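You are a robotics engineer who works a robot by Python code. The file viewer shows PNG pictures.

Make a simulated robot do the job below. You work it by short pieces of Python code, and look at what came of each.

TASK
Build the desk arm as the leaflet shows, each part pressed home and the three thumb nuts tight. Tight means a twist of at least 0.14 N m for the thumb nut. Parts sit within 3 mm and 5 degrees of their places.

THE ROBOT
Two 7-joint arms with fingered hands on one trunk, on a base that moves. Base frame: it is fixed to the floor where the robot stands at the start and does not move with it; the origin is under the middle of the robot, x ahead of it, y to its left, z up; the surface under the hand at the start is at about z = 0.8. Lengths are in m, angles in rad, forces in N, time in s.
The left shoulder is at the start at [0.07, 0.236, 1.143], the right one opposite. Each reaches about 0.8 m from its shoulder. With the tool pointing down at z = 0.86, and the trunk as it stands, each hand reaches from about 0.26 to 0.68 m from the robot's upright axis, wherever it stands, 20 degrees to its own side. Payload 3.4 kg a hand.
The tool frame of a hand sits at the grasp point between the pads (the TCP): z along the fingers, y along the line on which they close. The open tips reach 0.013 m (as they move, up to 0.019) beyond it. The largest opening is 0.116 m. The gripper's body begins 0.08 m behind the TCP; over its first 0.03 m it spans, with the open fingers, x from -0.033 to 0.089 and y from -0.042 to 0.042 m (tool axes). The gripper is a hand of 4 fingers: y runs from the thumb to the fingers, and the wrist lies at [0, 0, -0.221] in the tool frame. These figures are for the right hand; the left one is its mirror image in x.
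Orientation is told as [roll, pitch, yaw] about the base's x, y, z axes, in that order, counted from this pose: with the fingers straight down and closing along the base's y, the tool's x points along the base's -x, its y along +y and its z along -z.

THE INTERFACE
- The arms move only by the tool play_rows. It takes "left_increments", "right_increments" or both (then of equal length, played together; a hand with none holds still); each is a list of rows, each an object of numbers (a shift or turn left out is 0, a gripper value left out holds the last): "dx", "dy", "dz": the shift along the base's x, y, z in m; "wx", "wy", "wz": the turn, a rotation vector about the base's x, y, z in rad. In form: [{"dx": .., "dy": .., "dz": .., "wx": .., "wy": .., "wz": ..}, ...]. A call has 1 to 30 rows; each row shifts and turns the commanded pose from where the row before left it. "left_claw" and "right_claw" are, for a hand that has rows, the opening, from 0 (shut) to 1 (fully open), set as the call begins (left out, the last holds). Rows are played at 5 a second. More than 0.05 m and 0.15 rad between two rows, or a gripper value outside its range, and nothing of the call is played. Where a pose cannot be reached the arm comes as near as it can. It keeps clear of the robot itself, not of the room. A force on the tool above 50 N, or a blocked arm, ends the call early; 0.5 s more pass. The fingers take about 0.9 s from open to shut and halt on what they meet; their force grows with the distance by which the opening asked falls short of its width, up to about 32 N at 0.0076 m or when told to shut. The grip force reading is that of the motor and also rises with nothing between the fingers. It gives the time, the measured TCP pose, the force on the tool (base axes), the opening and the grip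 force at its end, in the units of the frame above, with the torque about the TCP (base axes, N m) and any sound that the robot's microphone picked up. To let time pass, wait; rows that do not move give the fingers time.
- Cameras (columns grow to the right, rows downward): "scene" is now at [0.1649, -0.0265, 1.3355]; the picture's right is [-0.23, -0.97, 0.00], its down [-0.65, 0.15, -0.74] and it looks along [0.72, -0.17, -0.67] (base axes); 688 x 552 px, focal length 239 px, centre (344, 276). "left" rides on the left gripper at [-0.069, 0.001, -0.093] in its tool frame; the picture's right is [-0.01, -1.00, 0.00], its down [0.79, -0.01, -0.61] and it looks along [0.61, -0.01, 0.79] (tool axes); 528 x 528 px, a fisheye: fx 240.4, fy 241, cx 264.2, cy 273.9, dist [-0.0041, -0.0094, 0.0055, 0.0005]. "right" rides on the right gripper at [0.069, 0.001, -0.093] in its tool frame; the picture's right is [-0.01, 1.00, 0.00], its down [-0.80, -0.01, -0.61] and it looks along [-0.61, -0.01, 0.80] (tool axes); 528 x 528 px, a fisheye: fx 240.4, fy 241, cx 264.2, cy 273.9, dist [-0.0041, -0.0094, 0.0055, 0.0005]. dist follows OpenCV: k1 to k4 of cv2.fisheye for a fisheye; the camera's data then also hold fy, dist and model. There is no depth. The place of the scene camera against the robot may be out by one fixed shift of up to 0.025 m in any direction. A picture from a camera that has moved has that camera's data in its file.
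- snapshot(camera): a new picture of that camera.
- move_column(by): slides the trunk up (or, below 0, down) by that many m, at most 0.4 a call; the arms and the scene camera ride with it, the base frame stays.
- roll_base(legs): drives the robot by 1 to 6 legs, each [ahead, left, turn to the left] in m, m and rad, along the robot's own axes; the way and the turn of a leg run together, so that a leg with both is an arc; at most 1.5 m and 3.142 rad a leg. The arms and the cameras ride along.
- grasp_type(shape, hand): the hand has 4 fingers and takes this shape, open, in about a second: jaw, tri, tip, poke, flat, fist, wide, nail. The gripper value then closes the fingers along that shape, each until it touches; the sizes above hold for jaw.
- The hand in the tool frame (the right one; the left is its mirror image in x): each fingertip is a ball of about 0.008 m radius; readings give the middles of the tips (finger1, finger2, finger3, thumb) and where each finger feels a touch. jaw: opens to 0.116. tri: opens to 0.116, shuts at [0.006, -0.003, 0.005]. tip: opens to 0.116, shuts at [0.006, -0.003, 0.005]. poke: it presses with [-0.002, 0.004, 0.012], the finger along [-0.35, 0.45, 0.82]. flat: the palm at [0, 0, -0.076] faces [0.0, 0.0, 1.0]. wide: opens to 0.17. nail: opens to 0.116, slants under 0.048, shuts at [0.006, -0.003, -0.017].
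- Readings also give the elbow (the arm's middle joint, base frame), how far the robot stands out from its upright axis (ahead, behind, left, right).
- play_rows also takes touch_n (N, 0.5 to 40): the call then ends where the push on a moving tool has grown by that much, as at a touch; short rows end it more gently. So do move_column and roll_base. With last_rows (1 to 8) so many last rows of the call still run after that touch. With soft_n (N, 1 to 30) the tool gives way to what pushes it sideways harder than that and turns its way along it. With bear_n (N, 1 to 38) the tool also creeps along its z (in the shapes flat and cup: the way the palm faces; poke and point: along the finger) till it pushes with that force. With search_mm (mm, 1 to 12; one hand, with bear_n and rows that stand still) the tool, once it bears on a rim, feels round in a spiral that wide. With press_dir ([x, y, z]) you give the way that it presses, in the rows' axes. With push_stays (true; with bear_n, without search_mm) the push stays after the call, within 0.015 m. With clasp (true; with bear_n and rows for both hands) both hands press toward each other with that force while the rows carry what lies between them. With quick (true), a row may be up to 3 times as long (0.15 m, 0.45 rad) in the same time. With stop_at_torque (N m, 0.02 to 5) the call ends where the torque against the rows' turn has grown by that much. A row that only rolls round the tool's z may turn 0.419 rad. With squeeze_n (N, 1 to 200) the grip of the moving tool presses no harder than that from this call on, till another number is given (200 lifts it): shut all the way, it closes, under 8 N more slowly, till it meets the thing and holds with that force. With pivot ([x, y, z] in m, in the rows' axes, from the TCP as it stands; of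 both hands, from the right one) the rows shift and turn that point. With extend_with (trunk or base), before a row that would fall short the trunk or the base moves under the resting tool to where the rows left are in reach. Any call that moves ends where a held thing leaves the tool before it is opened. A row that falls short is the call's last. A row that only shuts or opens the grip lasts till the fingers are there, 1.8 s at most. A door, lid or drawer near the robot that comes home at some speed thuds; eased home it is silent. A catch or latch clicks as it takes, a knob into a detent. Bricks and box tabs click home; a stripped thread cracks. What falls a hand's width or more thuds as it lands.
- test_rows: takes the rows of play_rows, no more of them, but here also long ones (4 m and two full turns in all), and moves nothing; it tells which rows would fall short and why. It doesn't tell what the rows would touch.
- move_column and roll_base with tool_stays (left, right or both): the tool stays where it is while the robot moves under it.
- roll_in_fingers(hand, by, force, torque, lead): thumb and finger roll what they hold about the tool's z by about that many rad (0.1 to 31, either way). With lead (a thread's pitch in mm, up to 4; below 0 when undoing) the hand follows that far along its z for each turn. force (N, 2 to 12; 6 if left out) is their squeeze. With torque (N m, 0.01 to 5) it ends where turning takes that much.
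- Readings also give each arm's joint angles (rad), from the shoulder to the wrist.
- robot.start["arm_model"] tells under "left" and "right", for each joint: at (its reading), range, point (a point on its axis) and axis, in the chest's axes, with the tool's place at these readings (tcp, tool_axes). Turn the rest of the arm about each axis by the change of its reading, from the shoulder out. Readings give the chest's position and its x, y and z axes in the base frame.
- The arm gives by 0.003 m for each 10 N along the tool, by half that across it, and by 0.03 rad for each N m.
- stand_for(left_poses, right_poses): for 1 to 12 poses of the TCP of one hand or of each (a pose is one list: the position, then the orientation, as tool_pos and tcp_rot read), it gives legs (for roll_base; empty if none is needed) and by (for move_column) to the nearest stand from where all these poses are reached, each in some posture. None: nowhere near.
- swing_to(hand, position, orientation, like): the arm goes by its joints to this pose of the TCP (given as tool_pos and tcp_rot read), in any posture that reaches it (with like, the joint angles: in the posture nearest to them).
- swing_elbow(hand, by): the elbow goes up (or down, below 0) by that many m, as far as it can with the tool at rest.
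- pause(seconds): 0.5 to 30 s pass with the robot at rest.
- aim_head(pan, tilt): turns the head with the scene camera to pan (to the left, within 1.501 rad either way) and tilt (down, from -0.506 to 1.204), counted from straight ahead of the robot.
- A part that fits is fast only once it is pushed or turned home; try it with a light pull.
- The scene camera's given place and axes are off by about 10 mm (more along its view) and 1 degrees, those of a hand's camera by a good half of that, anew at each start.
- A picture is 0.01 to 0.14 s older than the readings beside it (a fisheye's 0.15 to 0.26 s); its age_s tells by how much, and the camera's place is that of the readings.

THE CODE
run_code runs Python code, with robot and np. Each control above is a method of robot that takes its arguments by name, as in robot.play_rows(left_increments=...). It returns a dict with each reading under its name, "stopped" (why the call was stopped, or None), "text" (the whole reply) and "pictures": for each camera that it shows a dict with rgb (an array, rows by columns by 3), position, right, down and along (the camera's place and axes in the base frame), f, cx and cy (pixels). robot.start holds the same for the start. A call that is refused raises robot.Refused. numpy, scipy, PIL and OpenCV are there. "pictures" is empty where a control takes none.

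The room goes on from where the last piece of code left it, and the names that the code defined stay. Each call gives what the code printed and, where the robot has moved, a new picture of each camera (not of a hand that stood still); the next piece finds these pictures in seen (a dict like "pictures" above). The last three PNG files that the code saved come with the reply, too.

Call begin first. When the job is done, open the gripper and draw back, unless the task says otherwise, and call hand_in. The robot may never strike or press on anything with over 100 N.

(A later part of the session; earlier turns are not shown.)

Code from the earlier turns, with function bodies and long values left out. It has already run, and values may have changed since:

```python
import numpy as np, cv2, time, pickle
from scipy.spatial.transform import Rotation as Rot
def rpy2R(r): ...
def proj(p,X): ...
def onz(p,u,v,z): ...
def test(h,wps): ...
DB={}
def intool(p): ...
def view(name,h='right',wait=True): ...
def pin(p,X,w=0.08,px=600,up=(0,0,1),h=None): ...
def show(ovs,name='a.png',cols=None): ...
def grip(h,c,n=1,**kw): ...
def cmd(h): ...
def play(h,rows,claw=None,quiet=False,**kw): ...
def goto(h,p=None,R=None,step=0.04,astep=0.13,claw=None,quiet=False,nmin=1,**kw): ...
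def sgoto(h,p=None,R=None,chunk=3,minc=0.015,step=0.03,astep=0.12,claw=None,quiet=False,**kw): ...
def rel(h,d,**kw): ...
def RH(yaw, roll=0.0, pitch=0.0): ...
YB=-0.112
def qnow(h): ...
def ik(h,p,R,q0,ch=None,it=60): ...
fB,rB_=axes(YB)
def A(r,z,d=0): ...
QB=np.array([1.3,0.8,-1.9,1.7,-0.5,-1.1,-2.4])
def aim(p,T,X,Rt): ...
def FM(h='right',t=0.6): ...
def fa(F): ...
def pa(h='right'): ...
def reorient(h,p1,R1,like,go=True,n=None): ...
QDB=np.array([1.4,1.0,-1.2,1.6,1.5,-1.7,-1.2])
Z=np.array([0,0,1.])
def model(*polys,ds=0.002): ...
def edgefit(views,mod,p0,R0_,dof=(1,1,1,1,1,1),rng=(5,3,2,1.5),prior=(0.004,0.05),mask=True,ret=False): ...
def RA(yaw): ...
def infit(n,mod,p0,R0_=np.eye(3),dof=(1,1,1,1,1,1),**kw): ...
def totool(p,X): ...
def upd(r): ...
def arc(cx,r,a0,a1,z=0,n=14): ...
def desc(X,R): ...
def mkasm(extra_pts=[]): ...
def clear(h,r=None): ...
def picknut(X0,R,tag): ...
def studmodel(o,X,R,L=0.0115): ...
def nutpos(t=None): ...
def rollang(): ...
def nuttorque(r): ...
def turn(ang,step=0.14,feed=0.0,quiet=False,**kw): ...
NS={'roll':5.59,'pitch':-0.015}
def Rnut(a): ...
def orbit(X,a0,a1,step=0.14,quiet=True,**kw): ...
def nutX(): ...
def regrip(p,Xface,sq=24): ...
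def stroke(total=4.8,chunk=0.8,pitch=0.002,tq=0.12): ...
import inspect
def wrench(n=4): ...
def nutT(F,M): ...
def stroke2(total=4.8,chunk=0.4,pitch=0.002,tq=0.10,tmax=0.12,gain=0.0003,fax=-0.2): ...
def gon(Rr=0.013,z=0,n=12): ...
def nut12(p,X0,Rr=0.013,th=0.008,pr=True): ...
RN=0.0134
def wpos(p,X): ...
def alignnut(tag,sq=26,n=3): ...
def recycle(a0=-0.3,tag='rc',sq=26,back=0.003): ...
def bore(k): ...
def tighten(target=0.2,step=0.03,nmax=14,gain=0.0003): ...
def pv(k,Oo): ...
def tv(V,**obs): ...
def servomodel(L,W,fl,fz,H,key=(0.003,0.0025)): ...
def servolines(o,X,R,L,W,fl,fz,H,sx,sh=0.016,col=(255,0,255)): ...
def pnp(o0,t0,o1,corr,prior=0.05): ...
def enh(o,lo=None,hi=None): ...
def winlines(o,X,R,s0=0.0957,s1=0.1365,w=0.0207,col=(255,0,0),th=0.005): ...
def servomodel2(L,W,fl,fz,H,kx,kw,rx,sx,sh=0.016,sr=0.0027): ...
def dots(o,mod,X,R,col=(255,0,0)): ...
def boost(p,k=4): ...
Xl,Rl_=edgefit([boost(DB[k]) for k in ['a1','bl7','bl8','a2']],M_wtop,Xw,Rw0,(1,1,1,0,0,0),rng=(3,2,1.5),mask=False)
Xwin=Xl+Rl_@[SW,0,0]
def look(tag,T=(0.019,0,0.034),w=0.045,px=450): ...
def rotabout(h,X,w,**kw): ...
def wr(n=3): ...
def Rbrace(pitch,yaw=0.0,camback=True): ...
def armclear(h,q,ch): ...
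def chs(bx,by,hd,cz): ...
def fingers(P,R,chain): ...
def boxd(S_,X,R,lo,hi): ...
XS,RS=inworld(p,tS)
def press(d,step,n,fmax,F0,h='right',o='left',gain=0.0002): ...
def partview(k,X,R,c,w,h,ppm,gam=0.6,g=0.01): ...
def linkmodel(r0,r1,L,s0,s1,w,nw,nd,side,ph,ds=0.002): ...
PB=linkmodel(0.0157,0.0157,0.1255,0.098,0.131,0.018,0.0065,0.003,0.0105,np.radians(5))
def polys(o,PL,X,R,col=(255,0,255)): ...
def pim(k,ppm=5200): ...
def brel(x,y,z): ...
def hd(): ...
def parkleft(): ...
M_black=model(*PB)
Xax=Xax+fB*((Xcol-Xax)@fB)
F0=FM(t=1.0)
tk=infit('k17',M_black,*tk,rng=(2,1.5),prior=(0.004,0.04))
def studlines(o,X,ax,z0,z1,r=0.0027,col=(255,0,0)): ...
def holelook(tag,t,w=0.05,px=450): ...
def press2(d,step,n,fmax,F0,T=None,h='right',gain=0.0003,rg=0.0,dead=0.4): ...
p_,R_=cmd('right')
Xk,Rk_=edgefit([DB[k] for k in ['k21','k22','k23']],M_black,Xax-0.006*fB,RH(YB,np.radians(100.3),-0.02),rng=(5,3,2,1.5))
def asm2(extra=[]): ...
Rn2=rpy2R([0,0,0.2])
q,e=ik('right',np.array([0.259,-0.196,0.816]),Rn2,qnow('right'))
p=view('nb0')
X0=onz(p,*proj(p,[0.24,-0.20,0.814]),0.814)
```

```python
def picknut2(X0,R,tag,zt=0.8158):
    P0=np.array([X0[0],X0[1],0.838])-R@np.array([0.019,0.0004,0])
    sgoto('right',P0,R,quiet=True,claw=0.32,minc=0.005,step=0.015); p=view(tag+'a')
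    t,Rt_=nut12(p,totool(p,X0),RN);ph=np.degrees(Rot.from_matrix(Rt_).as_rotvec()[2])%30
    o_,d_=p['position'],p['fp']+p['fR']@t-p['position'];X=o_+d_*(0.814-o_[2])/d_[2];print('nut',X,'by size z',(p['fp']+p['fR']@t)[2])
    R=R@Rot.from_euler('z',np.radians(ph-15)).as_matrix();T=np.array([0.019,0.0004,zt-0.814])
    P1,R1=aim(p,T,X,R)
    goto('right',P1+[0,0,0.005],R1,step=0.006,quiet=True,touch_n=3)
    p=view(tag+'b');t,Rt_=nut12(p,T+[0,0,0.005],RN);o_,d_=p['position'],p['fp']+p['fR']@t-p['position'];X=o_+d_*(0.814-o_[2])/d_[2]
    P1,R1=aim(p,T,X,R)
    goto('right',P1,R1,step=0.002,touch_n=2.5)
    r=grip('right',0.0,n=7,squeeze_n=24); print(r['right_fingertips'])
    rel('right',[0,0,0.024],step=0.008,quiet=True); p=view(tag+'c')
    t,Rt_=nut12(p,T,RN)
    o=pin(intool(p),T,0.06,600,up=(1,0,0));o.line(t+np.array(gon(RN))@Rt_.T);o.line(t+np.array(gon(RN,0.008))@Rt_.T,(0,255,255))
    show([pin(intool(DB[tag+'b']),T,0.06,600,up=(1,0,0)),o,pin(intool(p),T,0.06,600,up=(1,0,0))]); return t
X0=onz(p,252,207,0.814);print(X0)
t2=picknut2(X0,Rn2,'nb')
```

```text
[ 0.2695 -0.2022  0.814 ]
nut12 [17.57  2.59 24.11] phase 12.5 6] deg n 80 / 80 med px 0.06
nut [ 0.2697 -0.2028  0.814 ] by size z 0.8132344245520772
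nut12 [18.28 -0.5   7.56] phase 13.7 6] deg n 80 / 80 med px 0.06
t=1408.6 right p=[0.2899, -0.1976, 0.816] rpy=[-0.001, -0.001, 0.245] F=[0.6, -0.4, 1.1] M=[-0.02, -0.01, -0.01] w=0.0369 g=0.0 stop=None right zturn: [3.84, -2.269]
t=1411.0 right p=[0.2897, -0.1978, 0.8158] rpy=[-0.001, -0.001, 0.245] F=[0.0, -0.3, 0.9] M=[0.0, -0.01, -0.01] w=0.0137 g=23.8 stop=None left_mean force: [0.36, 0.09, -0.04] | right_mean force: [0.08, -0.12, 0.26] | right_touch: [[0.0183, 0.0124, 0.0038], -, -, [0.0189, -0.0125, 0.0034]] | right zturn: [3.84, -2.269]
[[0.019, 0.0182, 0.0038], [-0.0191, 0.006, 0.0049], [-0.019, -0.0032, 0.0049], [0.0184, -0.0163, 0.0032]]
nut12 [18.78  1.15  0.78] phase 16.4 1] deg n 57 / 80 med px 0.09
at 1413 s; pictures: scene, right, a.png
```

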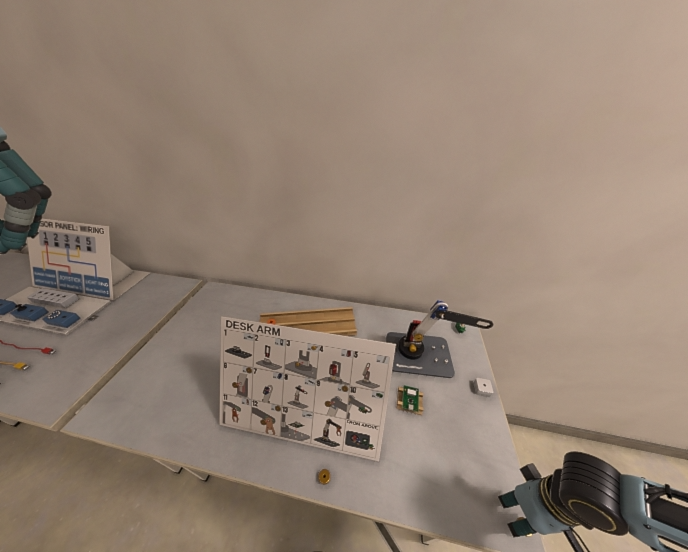

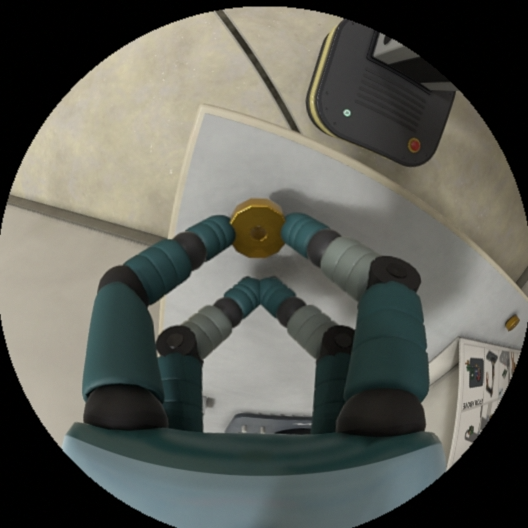

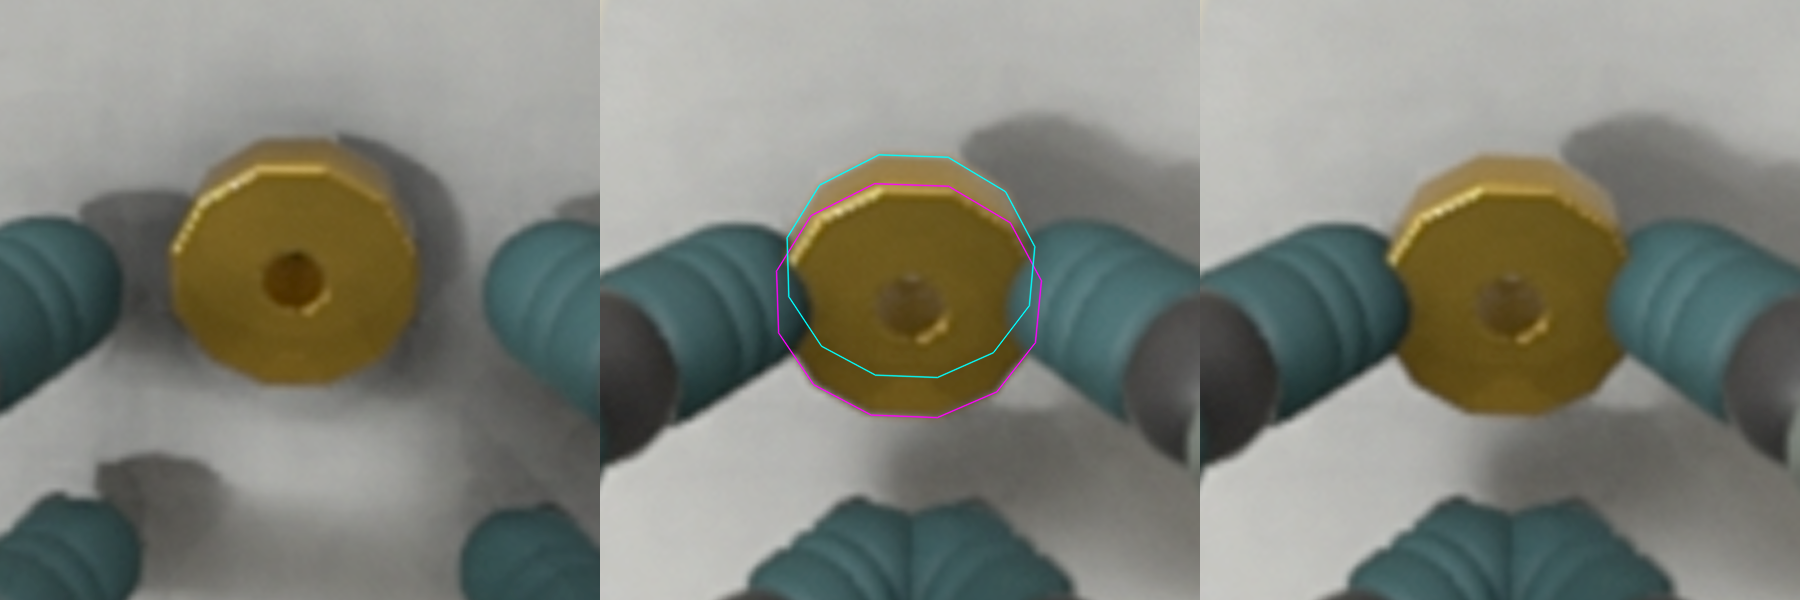

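```python
tn=np.array([0.0188,0.0009,0.0008])
sgoto('right',[0.30,-0.20,0.90],None,quiet=True,step=0.02)
sgoto('right',[0.40,-0.22,1.02],None,quiet=True)
NS['pitch']=0.0;NS['roll']=-0.3
Xe=Xk-0.009*fB
reorient('right',[0.48,-0.16,1.02],Rnut(-0.3),QB)
sgoto('right',Xe-0.04*fB-0.028*Rnut(-0.3)[:,0]+0.035*rB_-Rnut(-0.3)@tn,Rnut(-0.3),quiet=True);view('e1')
sgoto('right',Xe-0.04*fB-0.035*Rnut(-0.3)[:,0]-0.02*rB_-Rnut(-0.3)@tn,Rnut(-0.3));p=view('e2')
nut12(p,tn,RN)
V={k:pin(DB[k],Xe,0.05,700) for k in ['e1','e2']}
show([V['e1'],V['e2']])
```

```text
q1 [ 1.16  1.15 -2.25  2.05 -0.99 -1.41 -2.67] err 0.0
leaf 0.208 asm 0.15 wrist z 1.02 every row is in reach
t=1425.8 right p=[0.4791, -0.1593, 1.021] rpy=[1.564, 1.267, -1.614] F=[0.1, -1.2, -0.4] M=[-0.05, -0.01, 0.02] w=0.0133 g=23.9 stop=None right_touch: [[0.0175, 0.012, 0.0027], -, -, [0.0183, -0.0126, 0.0039]] | right zturn: [5.76, -0.349]
[ 1.115  1.173 -2.196  2.059 -1.004 -1.398 -2.691]
t=1429.2 right p=[0.5798, -0.0644, 0.9842] rpy=[1.56, 1.277, -1.619] F=[-0.6, 0.1, 0.1] M=[-0.02, 0.01, 0.01] w=0.0133 g=24.1 stop=None right_touch: [[0.0177, 0.0117, 0.0038], -, -, [0.0178, -0.0128, 0.0043]] | right zturn: [6.109, -0.524] {'up': 0.344, 'fore': 0.095, 'hand': 0.071, 'cam': 0.075, 'wz': 0.129, 'aF': 0.216, 'aH': 0.111, 'aC': 0.116}
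nut12 [18.53 -0.03  0.67] phase 21.2 1] deg n 57 / 80 med px 0.09
at 1430 s; pictures: scene, right, a.png
```

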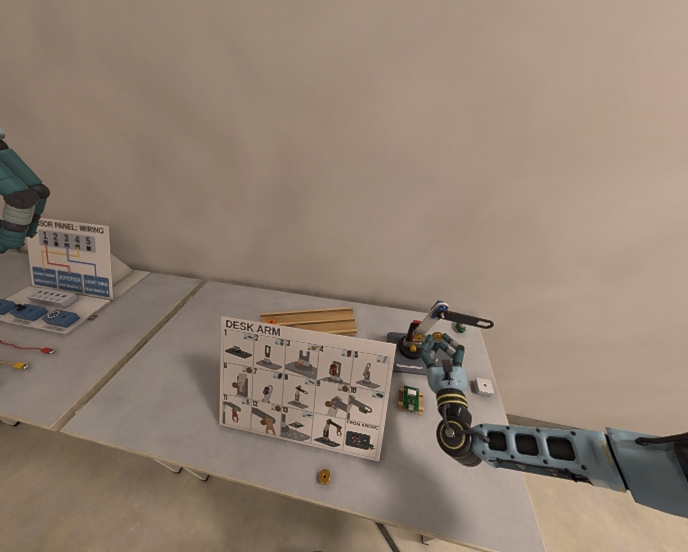

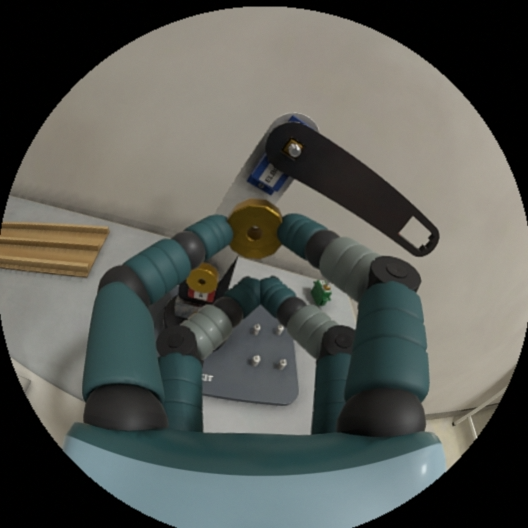

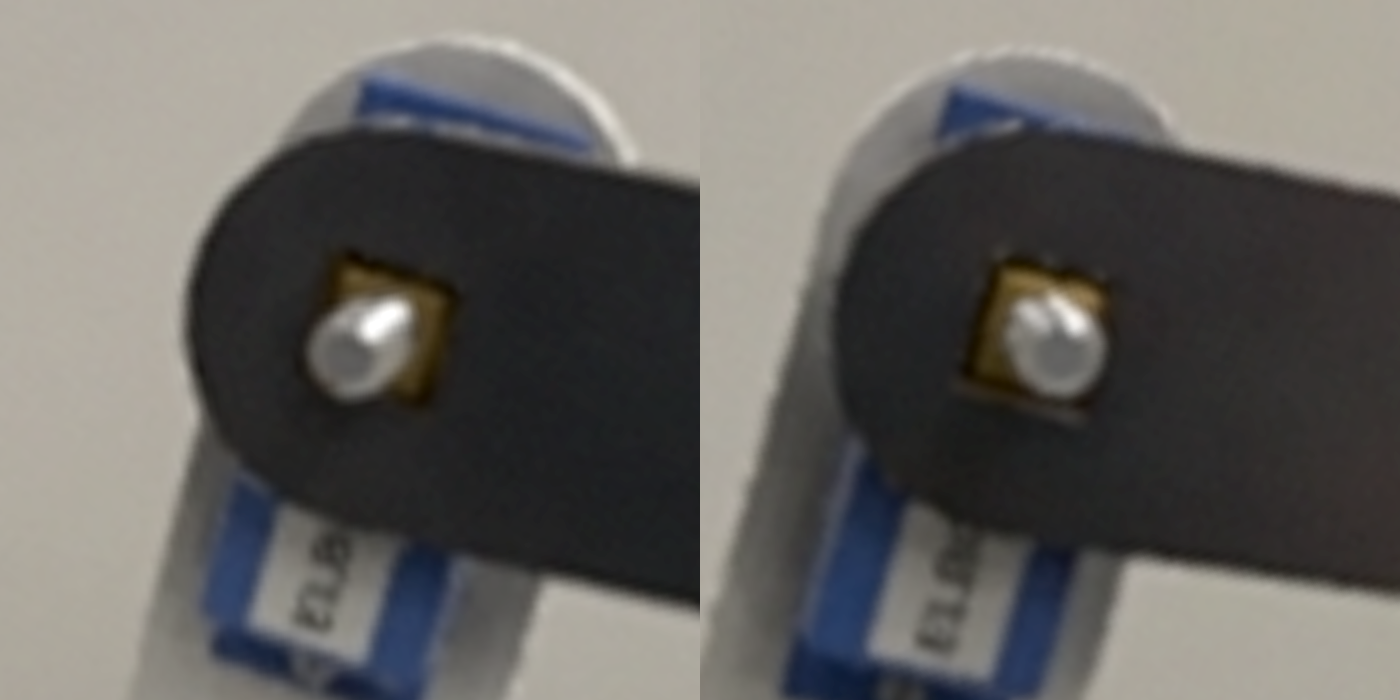

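```python
Xe,e=tv(V,e1=(344,358),e2=(362,357));print(desc(Xe,RS)[:30],e)
Xk,Rk_=edgefit([DB[k] for k in ['e1','e2']],M_black,Xk,Rk_,(1,1,1,0,0,1),rng=(3,2,1.5));print(desc(Xk,Rk_))
Rn_=Rnut(-0.3)
tn,_=nut12(p,tn,RN)
P1,R1=aim(p,tn,Xe-0.018*fB,Rn_)
goto('right',P1-0.008*fB,R1,step=0.008,quiet=True,touch_n=2)
goto('right',P1,R1,step=0.004,quiet=True,touch_n=1.5)
def relnut(tag,Xk,Rk_,Xe,M=None):
    global tn
    p=view(tag);tn,_=nut12(p,tn,RN)
    X2,R2=edgefit([p],M or M_black,Xk,Rk_,(1,1,0,0,0,0),rng=(2,1.5))
    e=totool(p,Xe+X2-Xk)-tn;print('stud tip from nut face, tool',np.round(e*1000,2));return p,e,X2
M_blk2=(M_black[0][M_black[0][:,0]>0.02],M_black[1][M_black[0][:,0]>0.02])
p,e,X2=relnut('e3',Xk,Rk_,Xe,M_blk2)
o=pin(p,Xe+0.02*rB_,0.2,800);polys(o,PB,X2,Rk_);show([o])
```

```text
r=35.4 d=-60.3 z=1036.9 roll=1 [0.0, 0.0]
fit dx [ 0.42 -0.35 -0.71] mm rot [ 0.    0.   -0.33] deg n 461 / 504 med px 0.23
r=35.6 d=-48.8 z=1037.3 roll=100.88 pitch_up=-1.91 yaw_left=-1.46
nut12 [18.53 -0.03  0.67] phase 21.2 1] deg n 57 / 80 med px 0.09
nut12 [19.43  0.67 -0.25] phase 21.7 8] deg n 55 / 80 med px 0.07
fit dx [ 0.37 -0.94  0.  ] mm rot [0. 0. 0.] deg n 60 / 186 med px 0.47
stud tip from nut face, tool [-1.4  -0.67 17.81]
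at 1433 s; pictures: scene, right, a.png
```

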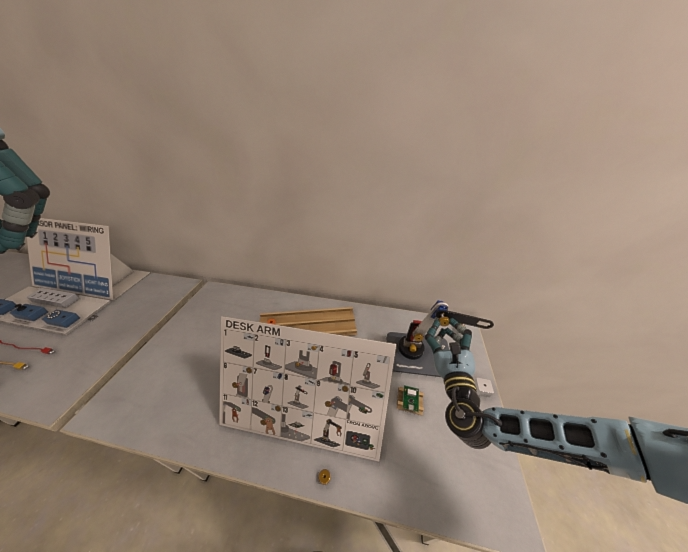

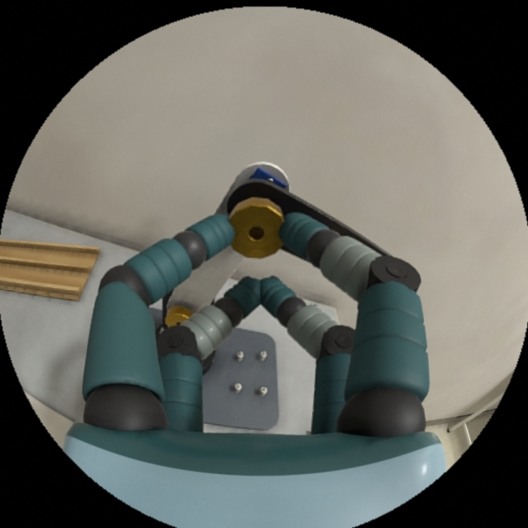

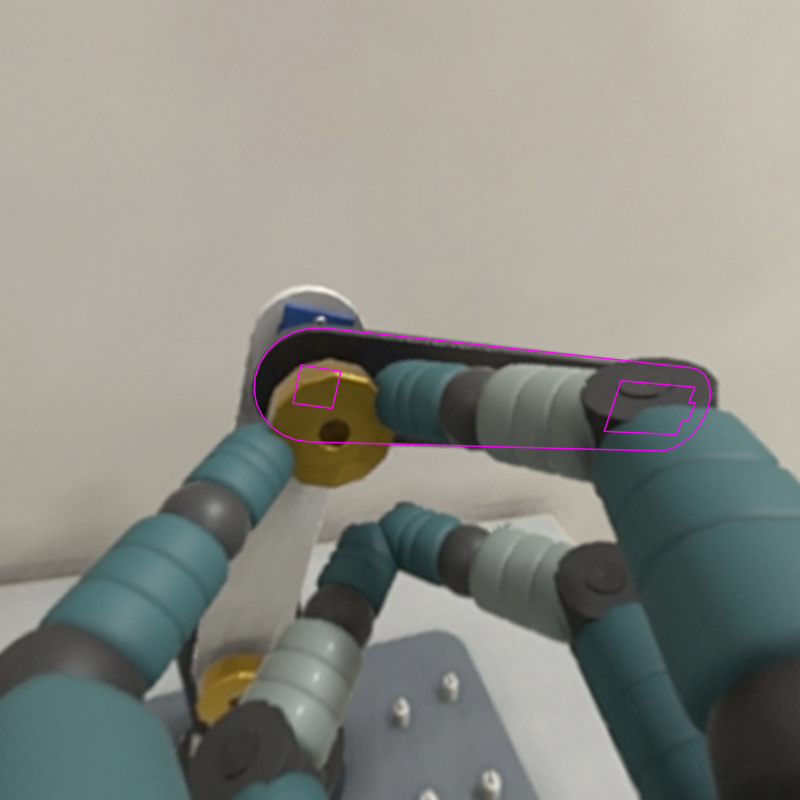

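```python
M_blk2=model(arc(0,0.0157,np.radians(185),np.radians(270))+[[0.012,-0.0157,0]],ds=0.0007)
def fitref(k): 
    return edgefit([DB[k]],M_blk2,Xk,Rk_,(1,1,0,0,0,0),rng=(2,1.5))[0]
ref=np.mean([fitref(k) for k in ['e1','e2']],0)
X2=fitref('e3');tn=np.array([0.019,0.0006,0.0005]);e=totool(DB['e3'],Xe+X2-ref)-tn;print(e, totool(DB['e3'],Xe)-tn)
o=pin(DB['e3'],Xe,0.06,600);polys(o,PB,X2,Rk_);show([o,pin(DB['e3'],Xe,0.06,600)])
```

```text
fit dx [-0.19  0.4   0.  ] mm rot [0. 0. 0.] deg n 56 / 56 med px 0.12
fit dx [-0.07 -0.1   0.  ] mm rot [0. 0. 0.] deg n 56 / 56 med px 0.22
fit dx [-0.08 -0.08  0.  ] mm rot [0. 0. 0.] deg n 56 / 56 med px 0.13
[-0.0014 -0.0012  0.017 ] [-0.0016 -0.0014  0.017 ]
at 1433 s; pictures: a.png
```

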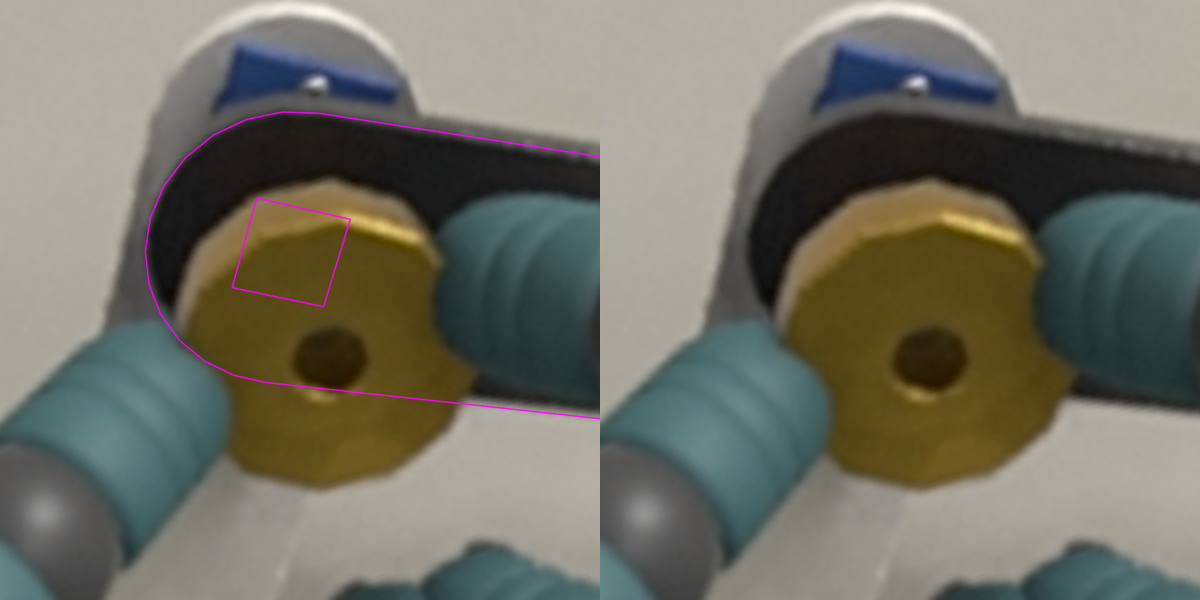

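```python
p=DB['e3'];rel('right',p['fR']@[e[0],e[1],0],quiet=True)
F0=FM(t=1.0);print(F0)
p=view('e4');X2=fitref('e4');t_,_=nut12(p,tn,RN);e=totool(p,Xe+X2-ref)-tn;print(e)
if np.linalg.norm(e[:2])>0.0005: rel('right',p['fR']@[e[0],e[1],0]*0.8,quiet=True)
r=press2(fB,0.001,6,2.0,F0)
ims=[look('e5',tn,0.06,500)]
dl=fB+0.25*Z;dl/=np.linalg.norm(dl)
r=press2(dl,0.001,16,1.5,F0)
ims.append(look('e6',tn,0.06,500));print(nutpos());nut12(DB['e6'],tn,RN);show(ims)
```

```text
[-0.18  0.08 -0.16]
fit dx [-0.05  0.09  0.  ] mm rot [0. 0. 0.] deg n 56 / 56 med px 0.05
nut12 [19.39  0.65 -0.13] phase 21.6 2] deg n 55 / 80 med px 0.08
[ 0.0003 -0.0002  0.0171]
0 [ 0.0406 -0.0762  1.0179] [ 0.1  0.6 -0.2] M [-0.    0.04 -0.02] 
1 [ 0.0397 -0.075   1.0178] [-0.1  0.1 -0. ] M [ 0.03 -0.02 -0.01] 
2 [ 0.0405 -0.0741  1.0187] [0.2 0.2 0. ] M [-0.02 -0.    0.01] 
3 [ 0.0393 -0.0739  1.0174] [ 0.2  0.3 -0. ] M [ 0.01 -0.01  0.  ] 
4 [ 0.0398 -0.0727  1.0184] [-0.  -0.1 -0.2] M [-0.01  0.02  0.  ] 
5 [ 0.0383 -0.0707  1.0171] [ 0.4 -0.2  0.5] M [0.01 0.03 0.04] 
0 [ 0.0399 -0.0697  1.0182] [ 0.1 -0.3  0.3] M [0.01 0.01 0.  ] 
1 [ 0.0399 -0.0705  1.0181] [ 0.3 -0.2  0.4] M [-0.    0.01  0.  ] 
2 [ 0.0395 -0.0685  1.0182] [ 0.2 -0.4  0.7] M [-0.01  0.01 -0.03] 
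3 [ 0.0398 -0.0683  1.018 ] [0.1 0.2 0.6] M [-0.01 -0.02 -0.01] 
4 [ 0.0396 -0.0661  1.0193] [-0.1 -0.   0.3] M [0.01 0.01 0.  ] 
5 [ 0.0389 -0.0655  1.0196] [-0.1 -0.2  0.5] M [ 0.   -0.04  0.02] 
6 [ 0.0383 -0.0649  1.0196] [0.2 0.2 0.1] M [0.01 0.03 0.  ] 
7 [ 0.0393 -0.063   1.0201] [ 0.3 -0.2  0.4] M [ 0.01 -0.02  0.01] 
8 [ 0.0397 -0.0626  1.0205] [ 0.2 -0.  -0. ] M [-0.    0.02 -0.03] 
9 [ 0.0395 -0.0627  1.0196] [-0.1 -0.1  0.2] M [-0.01  0.01 -0.01] 
10 [ 0.0396 -0.0611  1.0192] [ 0.1 -0.   0.2] M [0.02 0.01 0.02] 
11 [ 0.0386 -0.0614  1.0205] [ 0.  -0.5  0.5] M [0.04 0.   0.02] 
12 [ 0.039  -0.0592  1.021 ] [ 0.  -0.1  1. ] M [ 0.05  0.06 -0.04] 
13 [ 0.0384 -0.0584  1.0209] [-0.3 -0.2  0.6] M [ 0.04  0.02 -0.04] 
14 [ 0.0384 -0.0568  1.0227] [-0.2 -0.3  0.5] M [ 0.01 -0.02 -0.02] 
15 [ 0.0383 -0.0553  1.0224] [ 0.6 -0.5  1.4] M [-0.    0.03 -0.03] 
[  33.   -54.8 1040.8]
nut12 [19.6   0.94 -0.78] phase 21.8 7] deg n 53 / 80 med px 0.07
at 1457 s; pictures: scene, right, a.png
```

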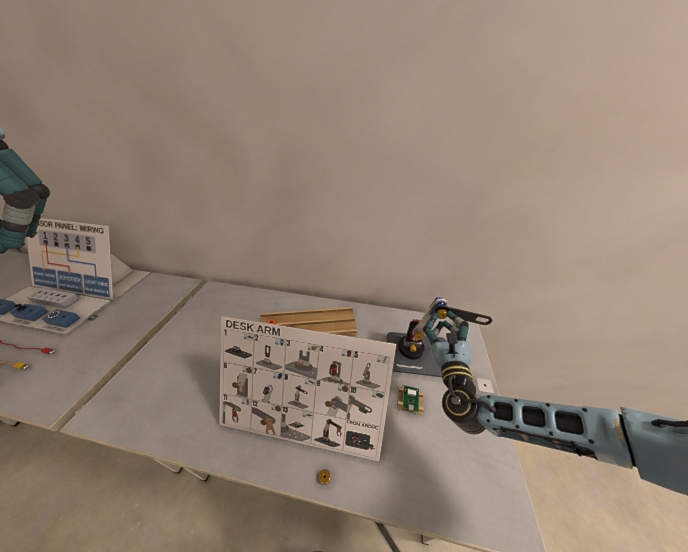

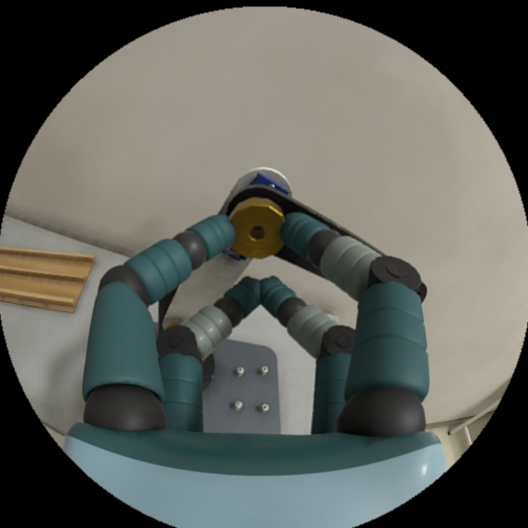

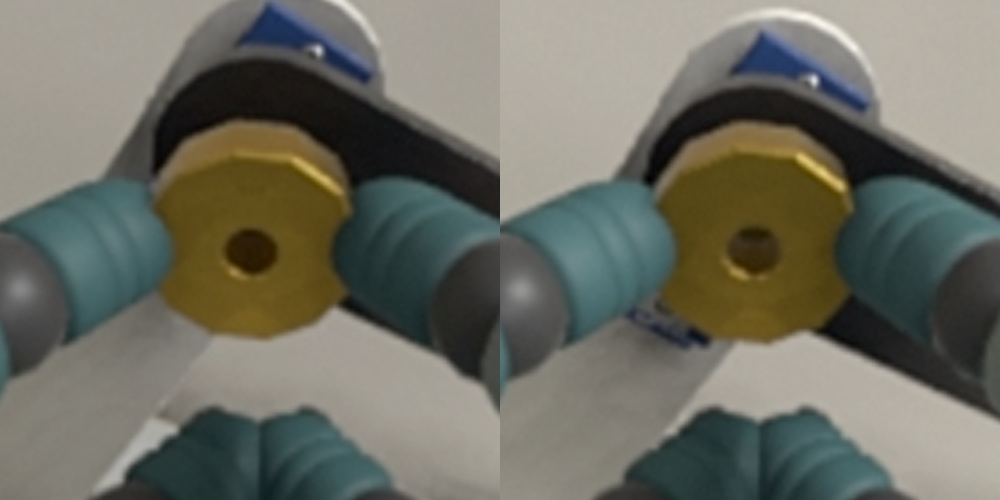

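```python
p_,R_=cmd('right');rotabout('right',p_+R_@tn+0.01*fB,-rB_*0.025,quiet=True);NS['pitch']=0.025
r=press2(fB+0.1*Z,0.0008,10,2.6,F0);print(nutpos())
ims=[look('e7',tn,0.06,500)]
def stroke3(total,chunk=0.4,fax=-2.8,tq=0.10): return stroke2(total,chunk,pitch=0.0012,tq=tq,fax=fax)
tn=np.array([0.0191,0.0007,0.0003])
r=stroke3(2.4)
ims.append(look('e8',tn,0.06,500));nut12(DB['e8'],tn,RN);show(ims)
```

```text
0 [ 0.0379 -0.0552  1.0217] [ 0.1 -0.3  1.7] M [ 0.03  0.05 -0.07] 
1 [ 0.0394 -0.0547  1.022 ] [-0.2 -1.   0.8] M [ 0.03  0.02 -0.01] 
2 [ 0.0395 -0.0546  1.022 ] [-0.4 -1.   0.4] M [ 0.03 -0.02  0.  ] 
3 [ 0.0389 -0.0541  1.024 ] [-0.3 -1.6 -0.4] M [0.06 0.   0.  ] 
4 [ 0.0389 -0.0541  1.024 ] [-0.5 -2.3 -0. ] M [0.04 0.   0.  ] 
5 [ 0.0395 -0.0521  1.0245] [-0.  -3.4 -1. ] M [0.07 0.01 0.  ] 
[  34.3  -51.2 1042.8]
roll 0.10 [  34.1  -50.8 1041.4] Ft [ 0.1  0.9 -4. ] T -0.012 w 0.0134 [[18.4, 13.2, 3.9], [18.5, -11.8, 2.5]]  
roll 0.50 [  34.9  -51.9 1042. ] Ft [-1.4  0.4 -2.6] T -0.036 w 0.0133 [[17.5, 13.1, 3.4], [18.5, -11.5, 2.7]]  
roll 0.90 [  34.   -53.1 1039.9] Ft [-0.3  1.3 -2.4] T -0.024 w 0.0133 [[17.7, 12.8, 4.6], [17.7, -11.9, 3.6]]  
roll 1.31 [  35.   -51.5 1041. ] Ft [-1.1  1.2 -3.3] T -0.016 w 0.0133 [[17.9, 12.8, 3.6], [18.2, -12.8, 2.3]]  
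roll 1.70 [  34.1  -52.1 1039.8] Ft [ 0.2  2.  -3. ] T -0.030 w 0.0133 [[18.5, 13.1, 4.6], [16.9, -12.4, 3.2]]  
roll 2.10 [  33.9  -52.9 1039.1] Ft [ 0.8  1.4 -2.4] T -0.048 w 0.0133 [[18.2, 12.7, 3.3], [18.3, -11.5, 2.6]]  
nut12 [19.37  0.62 -0.49] phase 20.8 1] deg n 50 / 80 med px 0.07
at 1473 s; pictures: scene, right, a.png
```

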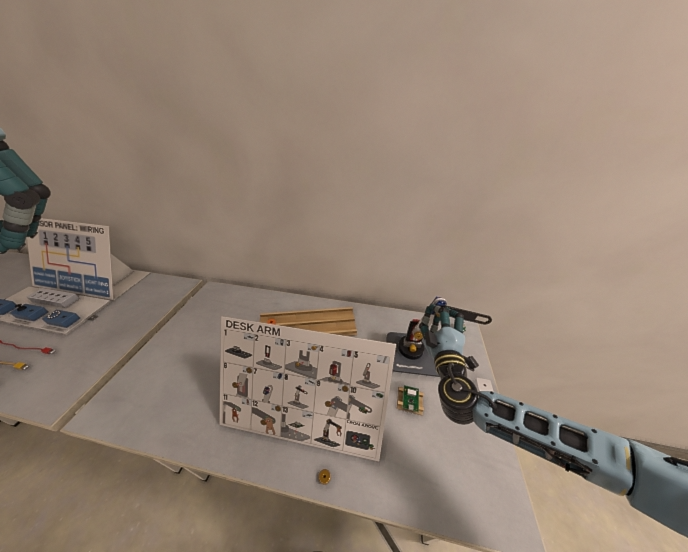

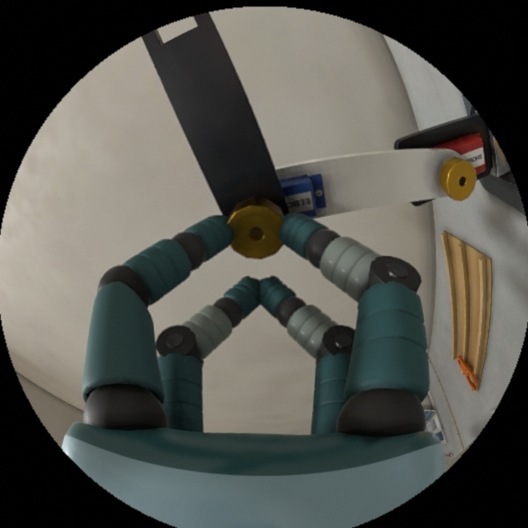

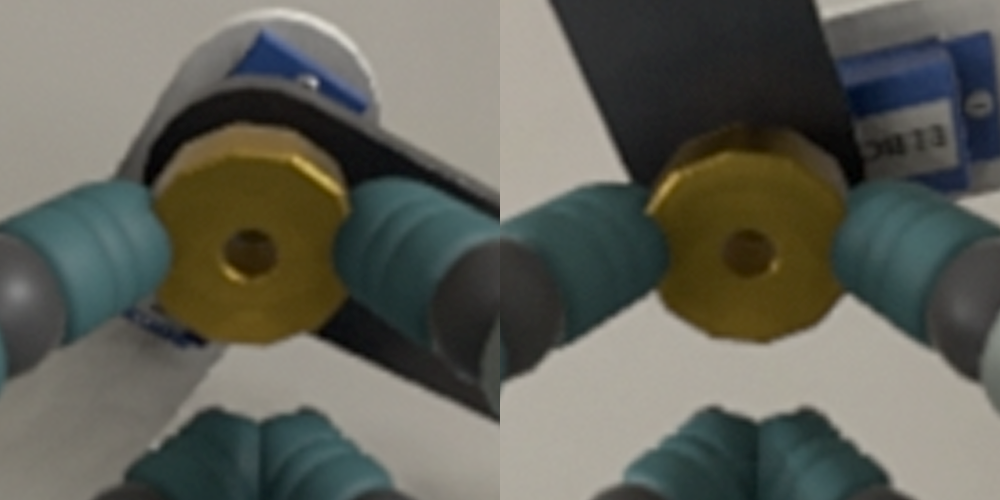

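```python
r=stroke3(3.2);print(qnow('right'),clear('right'))
Fz=np.array([0,0,-0.1])
p_,R_=cmd('right')
r=press2(-dl,0.0012,8,1.6,Fz)
p_,R_=cmd('right');rotabout('right',p_+R_@tn+0.01*fB,rB_*0.04,quiet=True);NS['pitch']=-0.015
r=press2(-dl,0.0012,10,1.6,Fz);print(nutpos())
show([look('e9',tn,0.06,500)]);nut12(DB['e9'],tn,RN)
```

```text
roll 2.51 [  34.4  -51.9 1038. ] Ft [ 1.2  1.4 -2.6] T -0.048 w 0.0133 [[18.7, 11.9, 3.4], [18.2, -12.1, 3.0]]  
roll 2.90 [  34.6  -51.7 1040.4] Ft [ 1.3 -0.  -2.4] T -0.042 w 0.0134 [[18.0, 12.6, 3.8], [18.2, -13.5, 2.4]]  
roll 3.30 [  33.7  -53.9 1040.2] Ft [-1.3 -0.1 -2.1] T -0.029 w 0.0134 [[18.8, 11.4, 4.0], [19.7, -13.0, 3.1]]  
roll 3.70 [  34.   -50.8 1040.1] Ft [-1.1  0.2 -2.9] T -0.047 w 0.0134 [[19.4, 12.5, 4.0], [18.3, -13.0, 3.3]]  
roll 4.10 [  33.6  -54.  1039.9] Ft [-2.4  2.2 -3.5] T -0.036 w 0.0133 [[19.1, 13.2, 4.2], [19.2, -11.5, 3.1]]  
roll 4.50 [  33.3  -51.3 1040.6] Ft [-0.5  0.4 -2.7] T 0.019 w 0.0134 [[19.2, 12.9, 4.3], [19.6, -12.5, 3.6]]  
roll 4.90 [  34.   -50.6 1040.3] Ft [ 0.1  1.2 -2.1] T -0.005 w 0.0133 [[18.3, 13.5, 3.3], [17.8, -11.6, 4.0]]  
roll 5.30 [  34.3  -51.7 1041.2] Ft [-0.2  1.5 -2.6] T -0.028 w 0.0133 [[17.8, 13.4, 3.9], [18.1, -12.0, 3.3]]  
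[ 0.264  0.616 -0.744  1.674 -1.019 -0.703  2.285] {'up': 0.371, 'fore': 0.103, 'hand': 0.089, 'cam': 0.064, 'wz': 0.18, 'aF': 0.169, 'aH': 0.064, 'aC': 0.079}
0 [ 0.049  -0.0536  1.0301] [ 0.3 -2.   1.4] M [0.01 0.03 0.01] 
1 [ 0.0507 -0.0534  1.0311] [-0.1 -1.5  1.2] M [-0.02 -0.04  0.02] 
2 [ 0.0497 -0.0552  1.0301] [ 0.1 -0.3  0.2] M [ 0.03 -0.02 -0.02] 
3 [ 0.0493 -0.0557  1.0293] [ 0.  -0.6  0.4] M [0.06 0.   0.01] 
4 [ 0.0513 -0.0573  1.0289] [ 0.4 -0.1  0.8] M [ 0.03 -0.02  0.  ] 
5 [ 0.0501 -0.0575  1.0288] [ 0.1  0.2 -0. ] M [ 0.04 -0.02 -0.02] 
6 [ 0.0502 -0.0584  1.028 ] [ 0.1  0.6 -1.5] M [-0.01 -0.06 -0.02] 
7 [ 0.0513 -0.0605  1.0283] [ 0.   0.3 -0.7] M [ 0.03 -0.05 -0.02] 
0 [ 0.0477 -0.0611  1.0276] [-0.1 -0.3  0.7] M [-0.02 -0.03 -0.04] 
1 [ 0.0507 -0.0617  1.0263] [ 0.3 -0.5  1.3] M [ 0.03 -0.03 -0.03] 
2 [ 0.0502 -0.0624  1.027 ] [ 0.4  0.3 -0.7] M [ 0.   -0.06  0.  ] 
3 [ 0.0513 -0.0647  1.0264] [ 0.2 -0.1 -0.1] M [ 0.01  0.02 -0.04] 
4 [ 0.0508 -0.066   1.0269] [-0.2  0.3 -0.8] M [ 0.01  0.03 -0.03] 
5 [ 0.0507 -0.0657  1.0261] [0.  0.7 0.7] M [ 0.04  0.   -0.01] 
6 [ 0.0519 -0.0672  1.026 ] [-0.3  1.3  0.8] M [ 0.06  0.06 -0.06] 
7 [ 0.0506 -0.0679  1.0253] [0.  2.6 1.5] M [ 0.06  0.06 -0.1 ] 
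[  35.   -67.8 1036.4]
nut12 [19.59  0.59 -0.86] phase 22.2 8] deg n 56 / 80 med px 0.08
at 1504 s; pictures: scene, right, a.png
```

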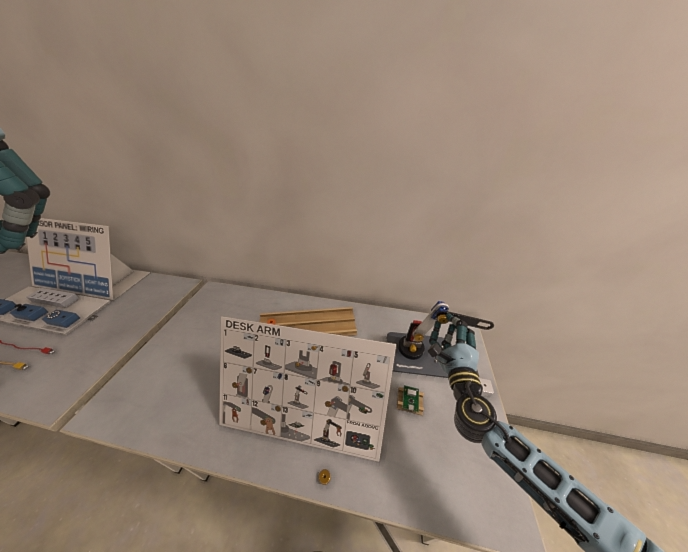

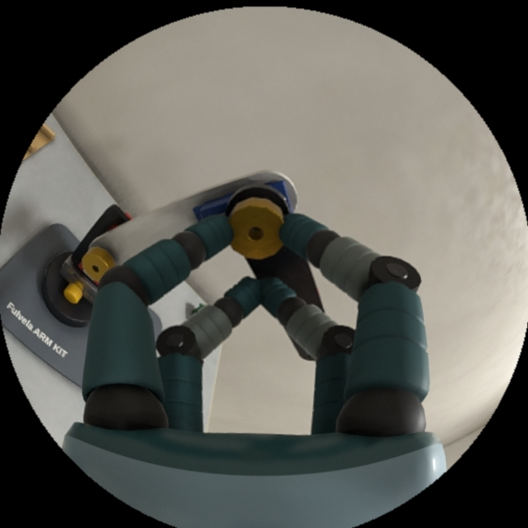

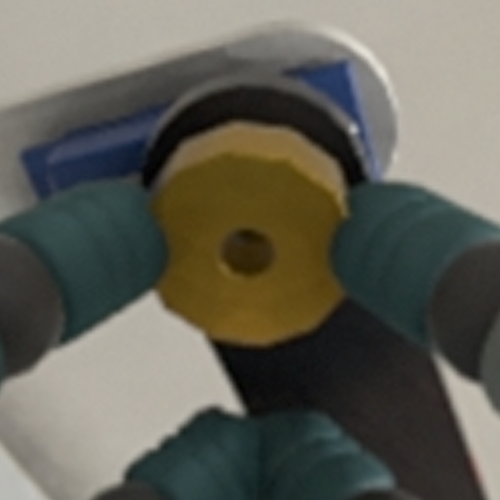

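```python
r=press2(dl,0.001,3,0.0,Fz)
tn=np.array([0.0190,0.0004,0.0005])
def quietly(f,*a,keep=2,**k):
    import io,contextlib
    s=io.StringIO()
    try:
        with contextlib.redirect_stdout(s): r=f(*a,**k)
    except Exception:
        print(s.getvalue());raise
    L=s.getvalue().strip().split('\n');print('\n'.join([l for l in L[:-keep] if 'heard' in l]+L[-keep:]));return r
def rundown(tag,n=2,total=5.2):
    for i in range(n):
        recycle(tag=tag)
        r=quietly(stroke2,total,pitch=0.0012,keep=4)
        if r['stopped'] or NS['roll']<total-0.5: return True
    return False
print(rundown('ec',2));show([look('e10',tn,0.06,500)])
```

```text
0 [ 0.0504 -0.0678  1.0254] [0.5 2.9 0.5] M [ 0.02  0.05 -0.07] 
1 [ 0.0499 -0.0669  1.0263] [0.5 1.  0.4] M [ 0.05  0.03 -0.02] 
2 [ 0.0502 -0.0666  1.0261] [0.1 0.7 1.6] M [ 0.04  0.05 -0.05] 
err [0.66 0.93 2.36] world [  35.3  -67.1 1038.2] phase 13.0
err [ 0.36 -0.3   0.21] world [  36.2  -66.4 1039.1] phase 12.2
grip [  36.2  -66.5 1038.4] [-0.2  0.1 -0.1] 0.0112 25.6 [[0.019, 0.0162, 0.0042], None, None, [0.018, -0.0087, 0.004]]
roll 3.70 [  36.5  -63.4 1036.3] Ft [ 1.9 -1.2  0.3] T -0.028 w 0.0111 [[18.5, 15.2, 2.7], [17.5, -10.0, 3.7]]  
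roll 4.10 [  35.7  -63.6 1035.3] Ft [ 1.3 -1.6  0.4] T -0.022 w 0.011 [[19.3, 14.0, 2.9], [17.4, -10.6, 4.4]]  
roll 4.51 [  34.8  -63.4 1034.8] Ft [-0.2 -0.6 -0. ] T -0.039 w 0.0111 [[19.0, 14.9, 3.1], [17.8, -10.5, 3.8]]  
roll 4.90 [  35.5  -64.  1035.3] Ft [-0.4  0.6 -0.2] T -0.045 w 0.0111 [[18.8, 15.2, 3.2], [18.4, -9.5, 3.7]]
err [2.05 3.75 0.17] world [  38.7  -66.7 1036.4] phase 7.2
err [ 0.3  -0.09  0.71] world [  39.4  -66.8 1037.2] phase 7.3
grip [  38.6  -66.1 1037.3] [0.1 0.2 0. ] 0.0146 26.0 [[0.0181, 0.0144, 0.0036], None, None, [0.0189, -0.0128, 0.0032]]
roll 3.71 [  39.7  -64.4 1035.7] Ft [ 0.4 -0.2 -0.5] T -0.059 w 0.0141 [[18.1, 12.6, 3.2], [20.4, -12.9, 3.6]]  
roll 4.11 [  39.2  -63.8 1036. ] Ft [-0.6  0.4 -0.8] T 0.001 w 0.0141 [[17.7, 13.5, 3.0], [18.7, -12.5, 4.0]]  
roll 4.50 [  38.   -63.5 1035.4] Ft [-0.1  0.8 -0.4] T -0.006 w 0.0141 [[17.3, 12.9, 3.2], [19.3, -13.1, 4.2]]  
roll 4.91 [  39.4  -64.  1036.6] Ft [ 0.2  1.4 -0.8] T 0.001 w 0.014 [[17.8, 13.1, 2.9], [18.1, -12.9, 3.6]]
False
at 1580 s; pictures: scene, right, a.png
```

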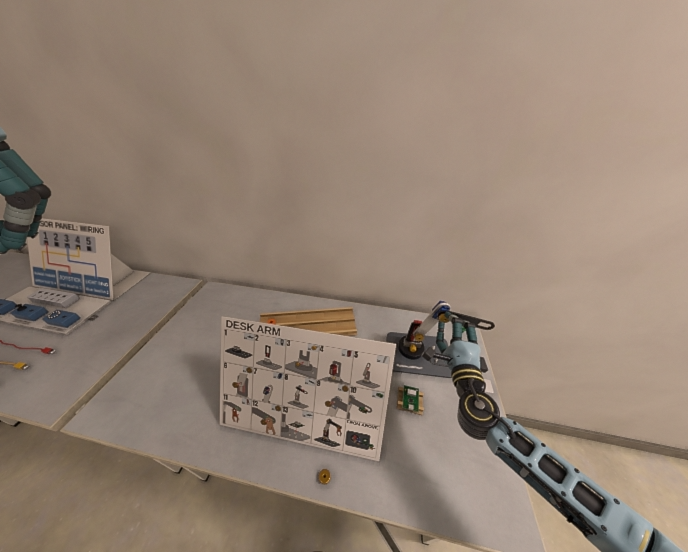

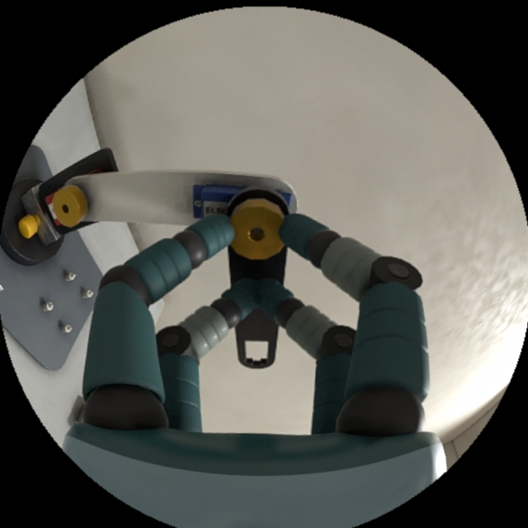

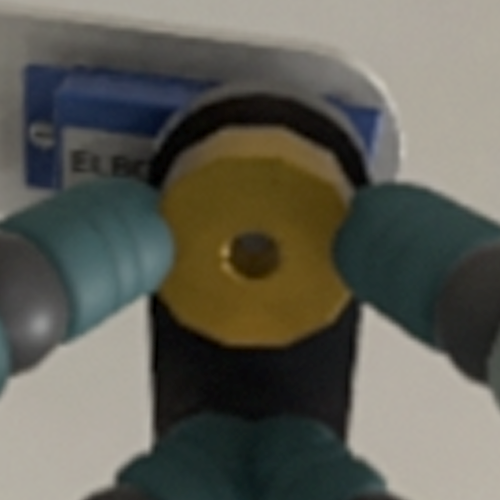

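```python
print(rundown('ec',2));print(nutT(*wrench(3)));show([look('e11',tn,0.06,500)])
```

```text
err [1.11 0.98 1.41] world [  40.5  -65.3 1036.3] phase 12.9
err [-0.15  0.28  0.21] world [  40.5  -66.1 1037.5] phase 12.9
grip [  39.8  -66.6 1037.8] [-0.2 -0.1  0.1] 0.014 12.4 [[0.017, 0.0145, 0.0041], None, None, [0.0171, -0.0116, 0.0042]]
roll 3.70 [  40.2  -63.  1034.3] Ft [-1.3  0.6 -0.5] T -0.042 w 0.0129 [[19.3, 13.5, 3.7], [18.4, -12.4, 3.8]]  
roll 4.09 [  39.3  -62.2 1035.3] Ft [ 0.   0.1 -0.1] T -0.042 w 0.0129 [[19.6, 13.1, 4.0], [17.6, -11.3, 4.4]]  
roll 4.50 [  40.7  -61.4 1034.7] Ft [-0.4  0.4 -0.5] T -0.039 w 0.0129 [[18.7, 13.0, 4.2], [17.9, -12.5, 4.0]]  
roll 4.89 [  40.2  -62.9 1034.7] Ft [ 0.3  1.8 -0.5] T 0.019 w 0.0129 [[19.1, 13.8, 3.9], [17.4, -10.8, 3.8]]
err [1.91 0.55 0.84] world [  41.7  -64.6 1036.5] phase 24.5
err [0.52 0.38 0.58] world [  41.5  -63.7 1037.5] phase 26.1
err [-0.17  0.5   0.45] world [  42.   -64.2 1037.6] phase 24.2
grip [  39.   -62.6 1037.6] [-0.2  0.3 -0. ] 0.0145 26.2 [[0.0177, 0.0127, 0.0033], None, None, [0.0196, -0.0125, 0.0026]]
roll 2.50 [  41.   -60.9 1036.2] Ft [2.  1.4 0.7] T -0.017 w 0.0141 [[18.1, 13.7, 3.4], [20.6, -11.3, 4.5]]  
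roll 2.90 [  40.   -62.4 1034.9] Ft [1.6 0.6 0.5] T -0.011 w 0.0141 [[17.6, 13.1, 4.4], [20.3, -13.1, 4.7]]  
roll 3.30 [  40.4  -60.6 1034. ] Ft [ 0.4 -0.4 -0.1] T -0.013 w 0.0141 [[17.7, 13.0, 3.4], [19.9, -13.3, 4.0]]  
roll 3.63 [  40.1  -61.4 1035. ] Ft [-0.7 -0.4 -0.3] T -0.083 w 0.0139 [[18.3, 12.7, 2.7], [20.1, -13.6, 4.1]] stopped in row 5 (right hand): the torque grew by the amount asked; the commanded pose is now the measured one
True
-0.05395243055455489
at 1653 s; pictures: scene, right, a.png
```

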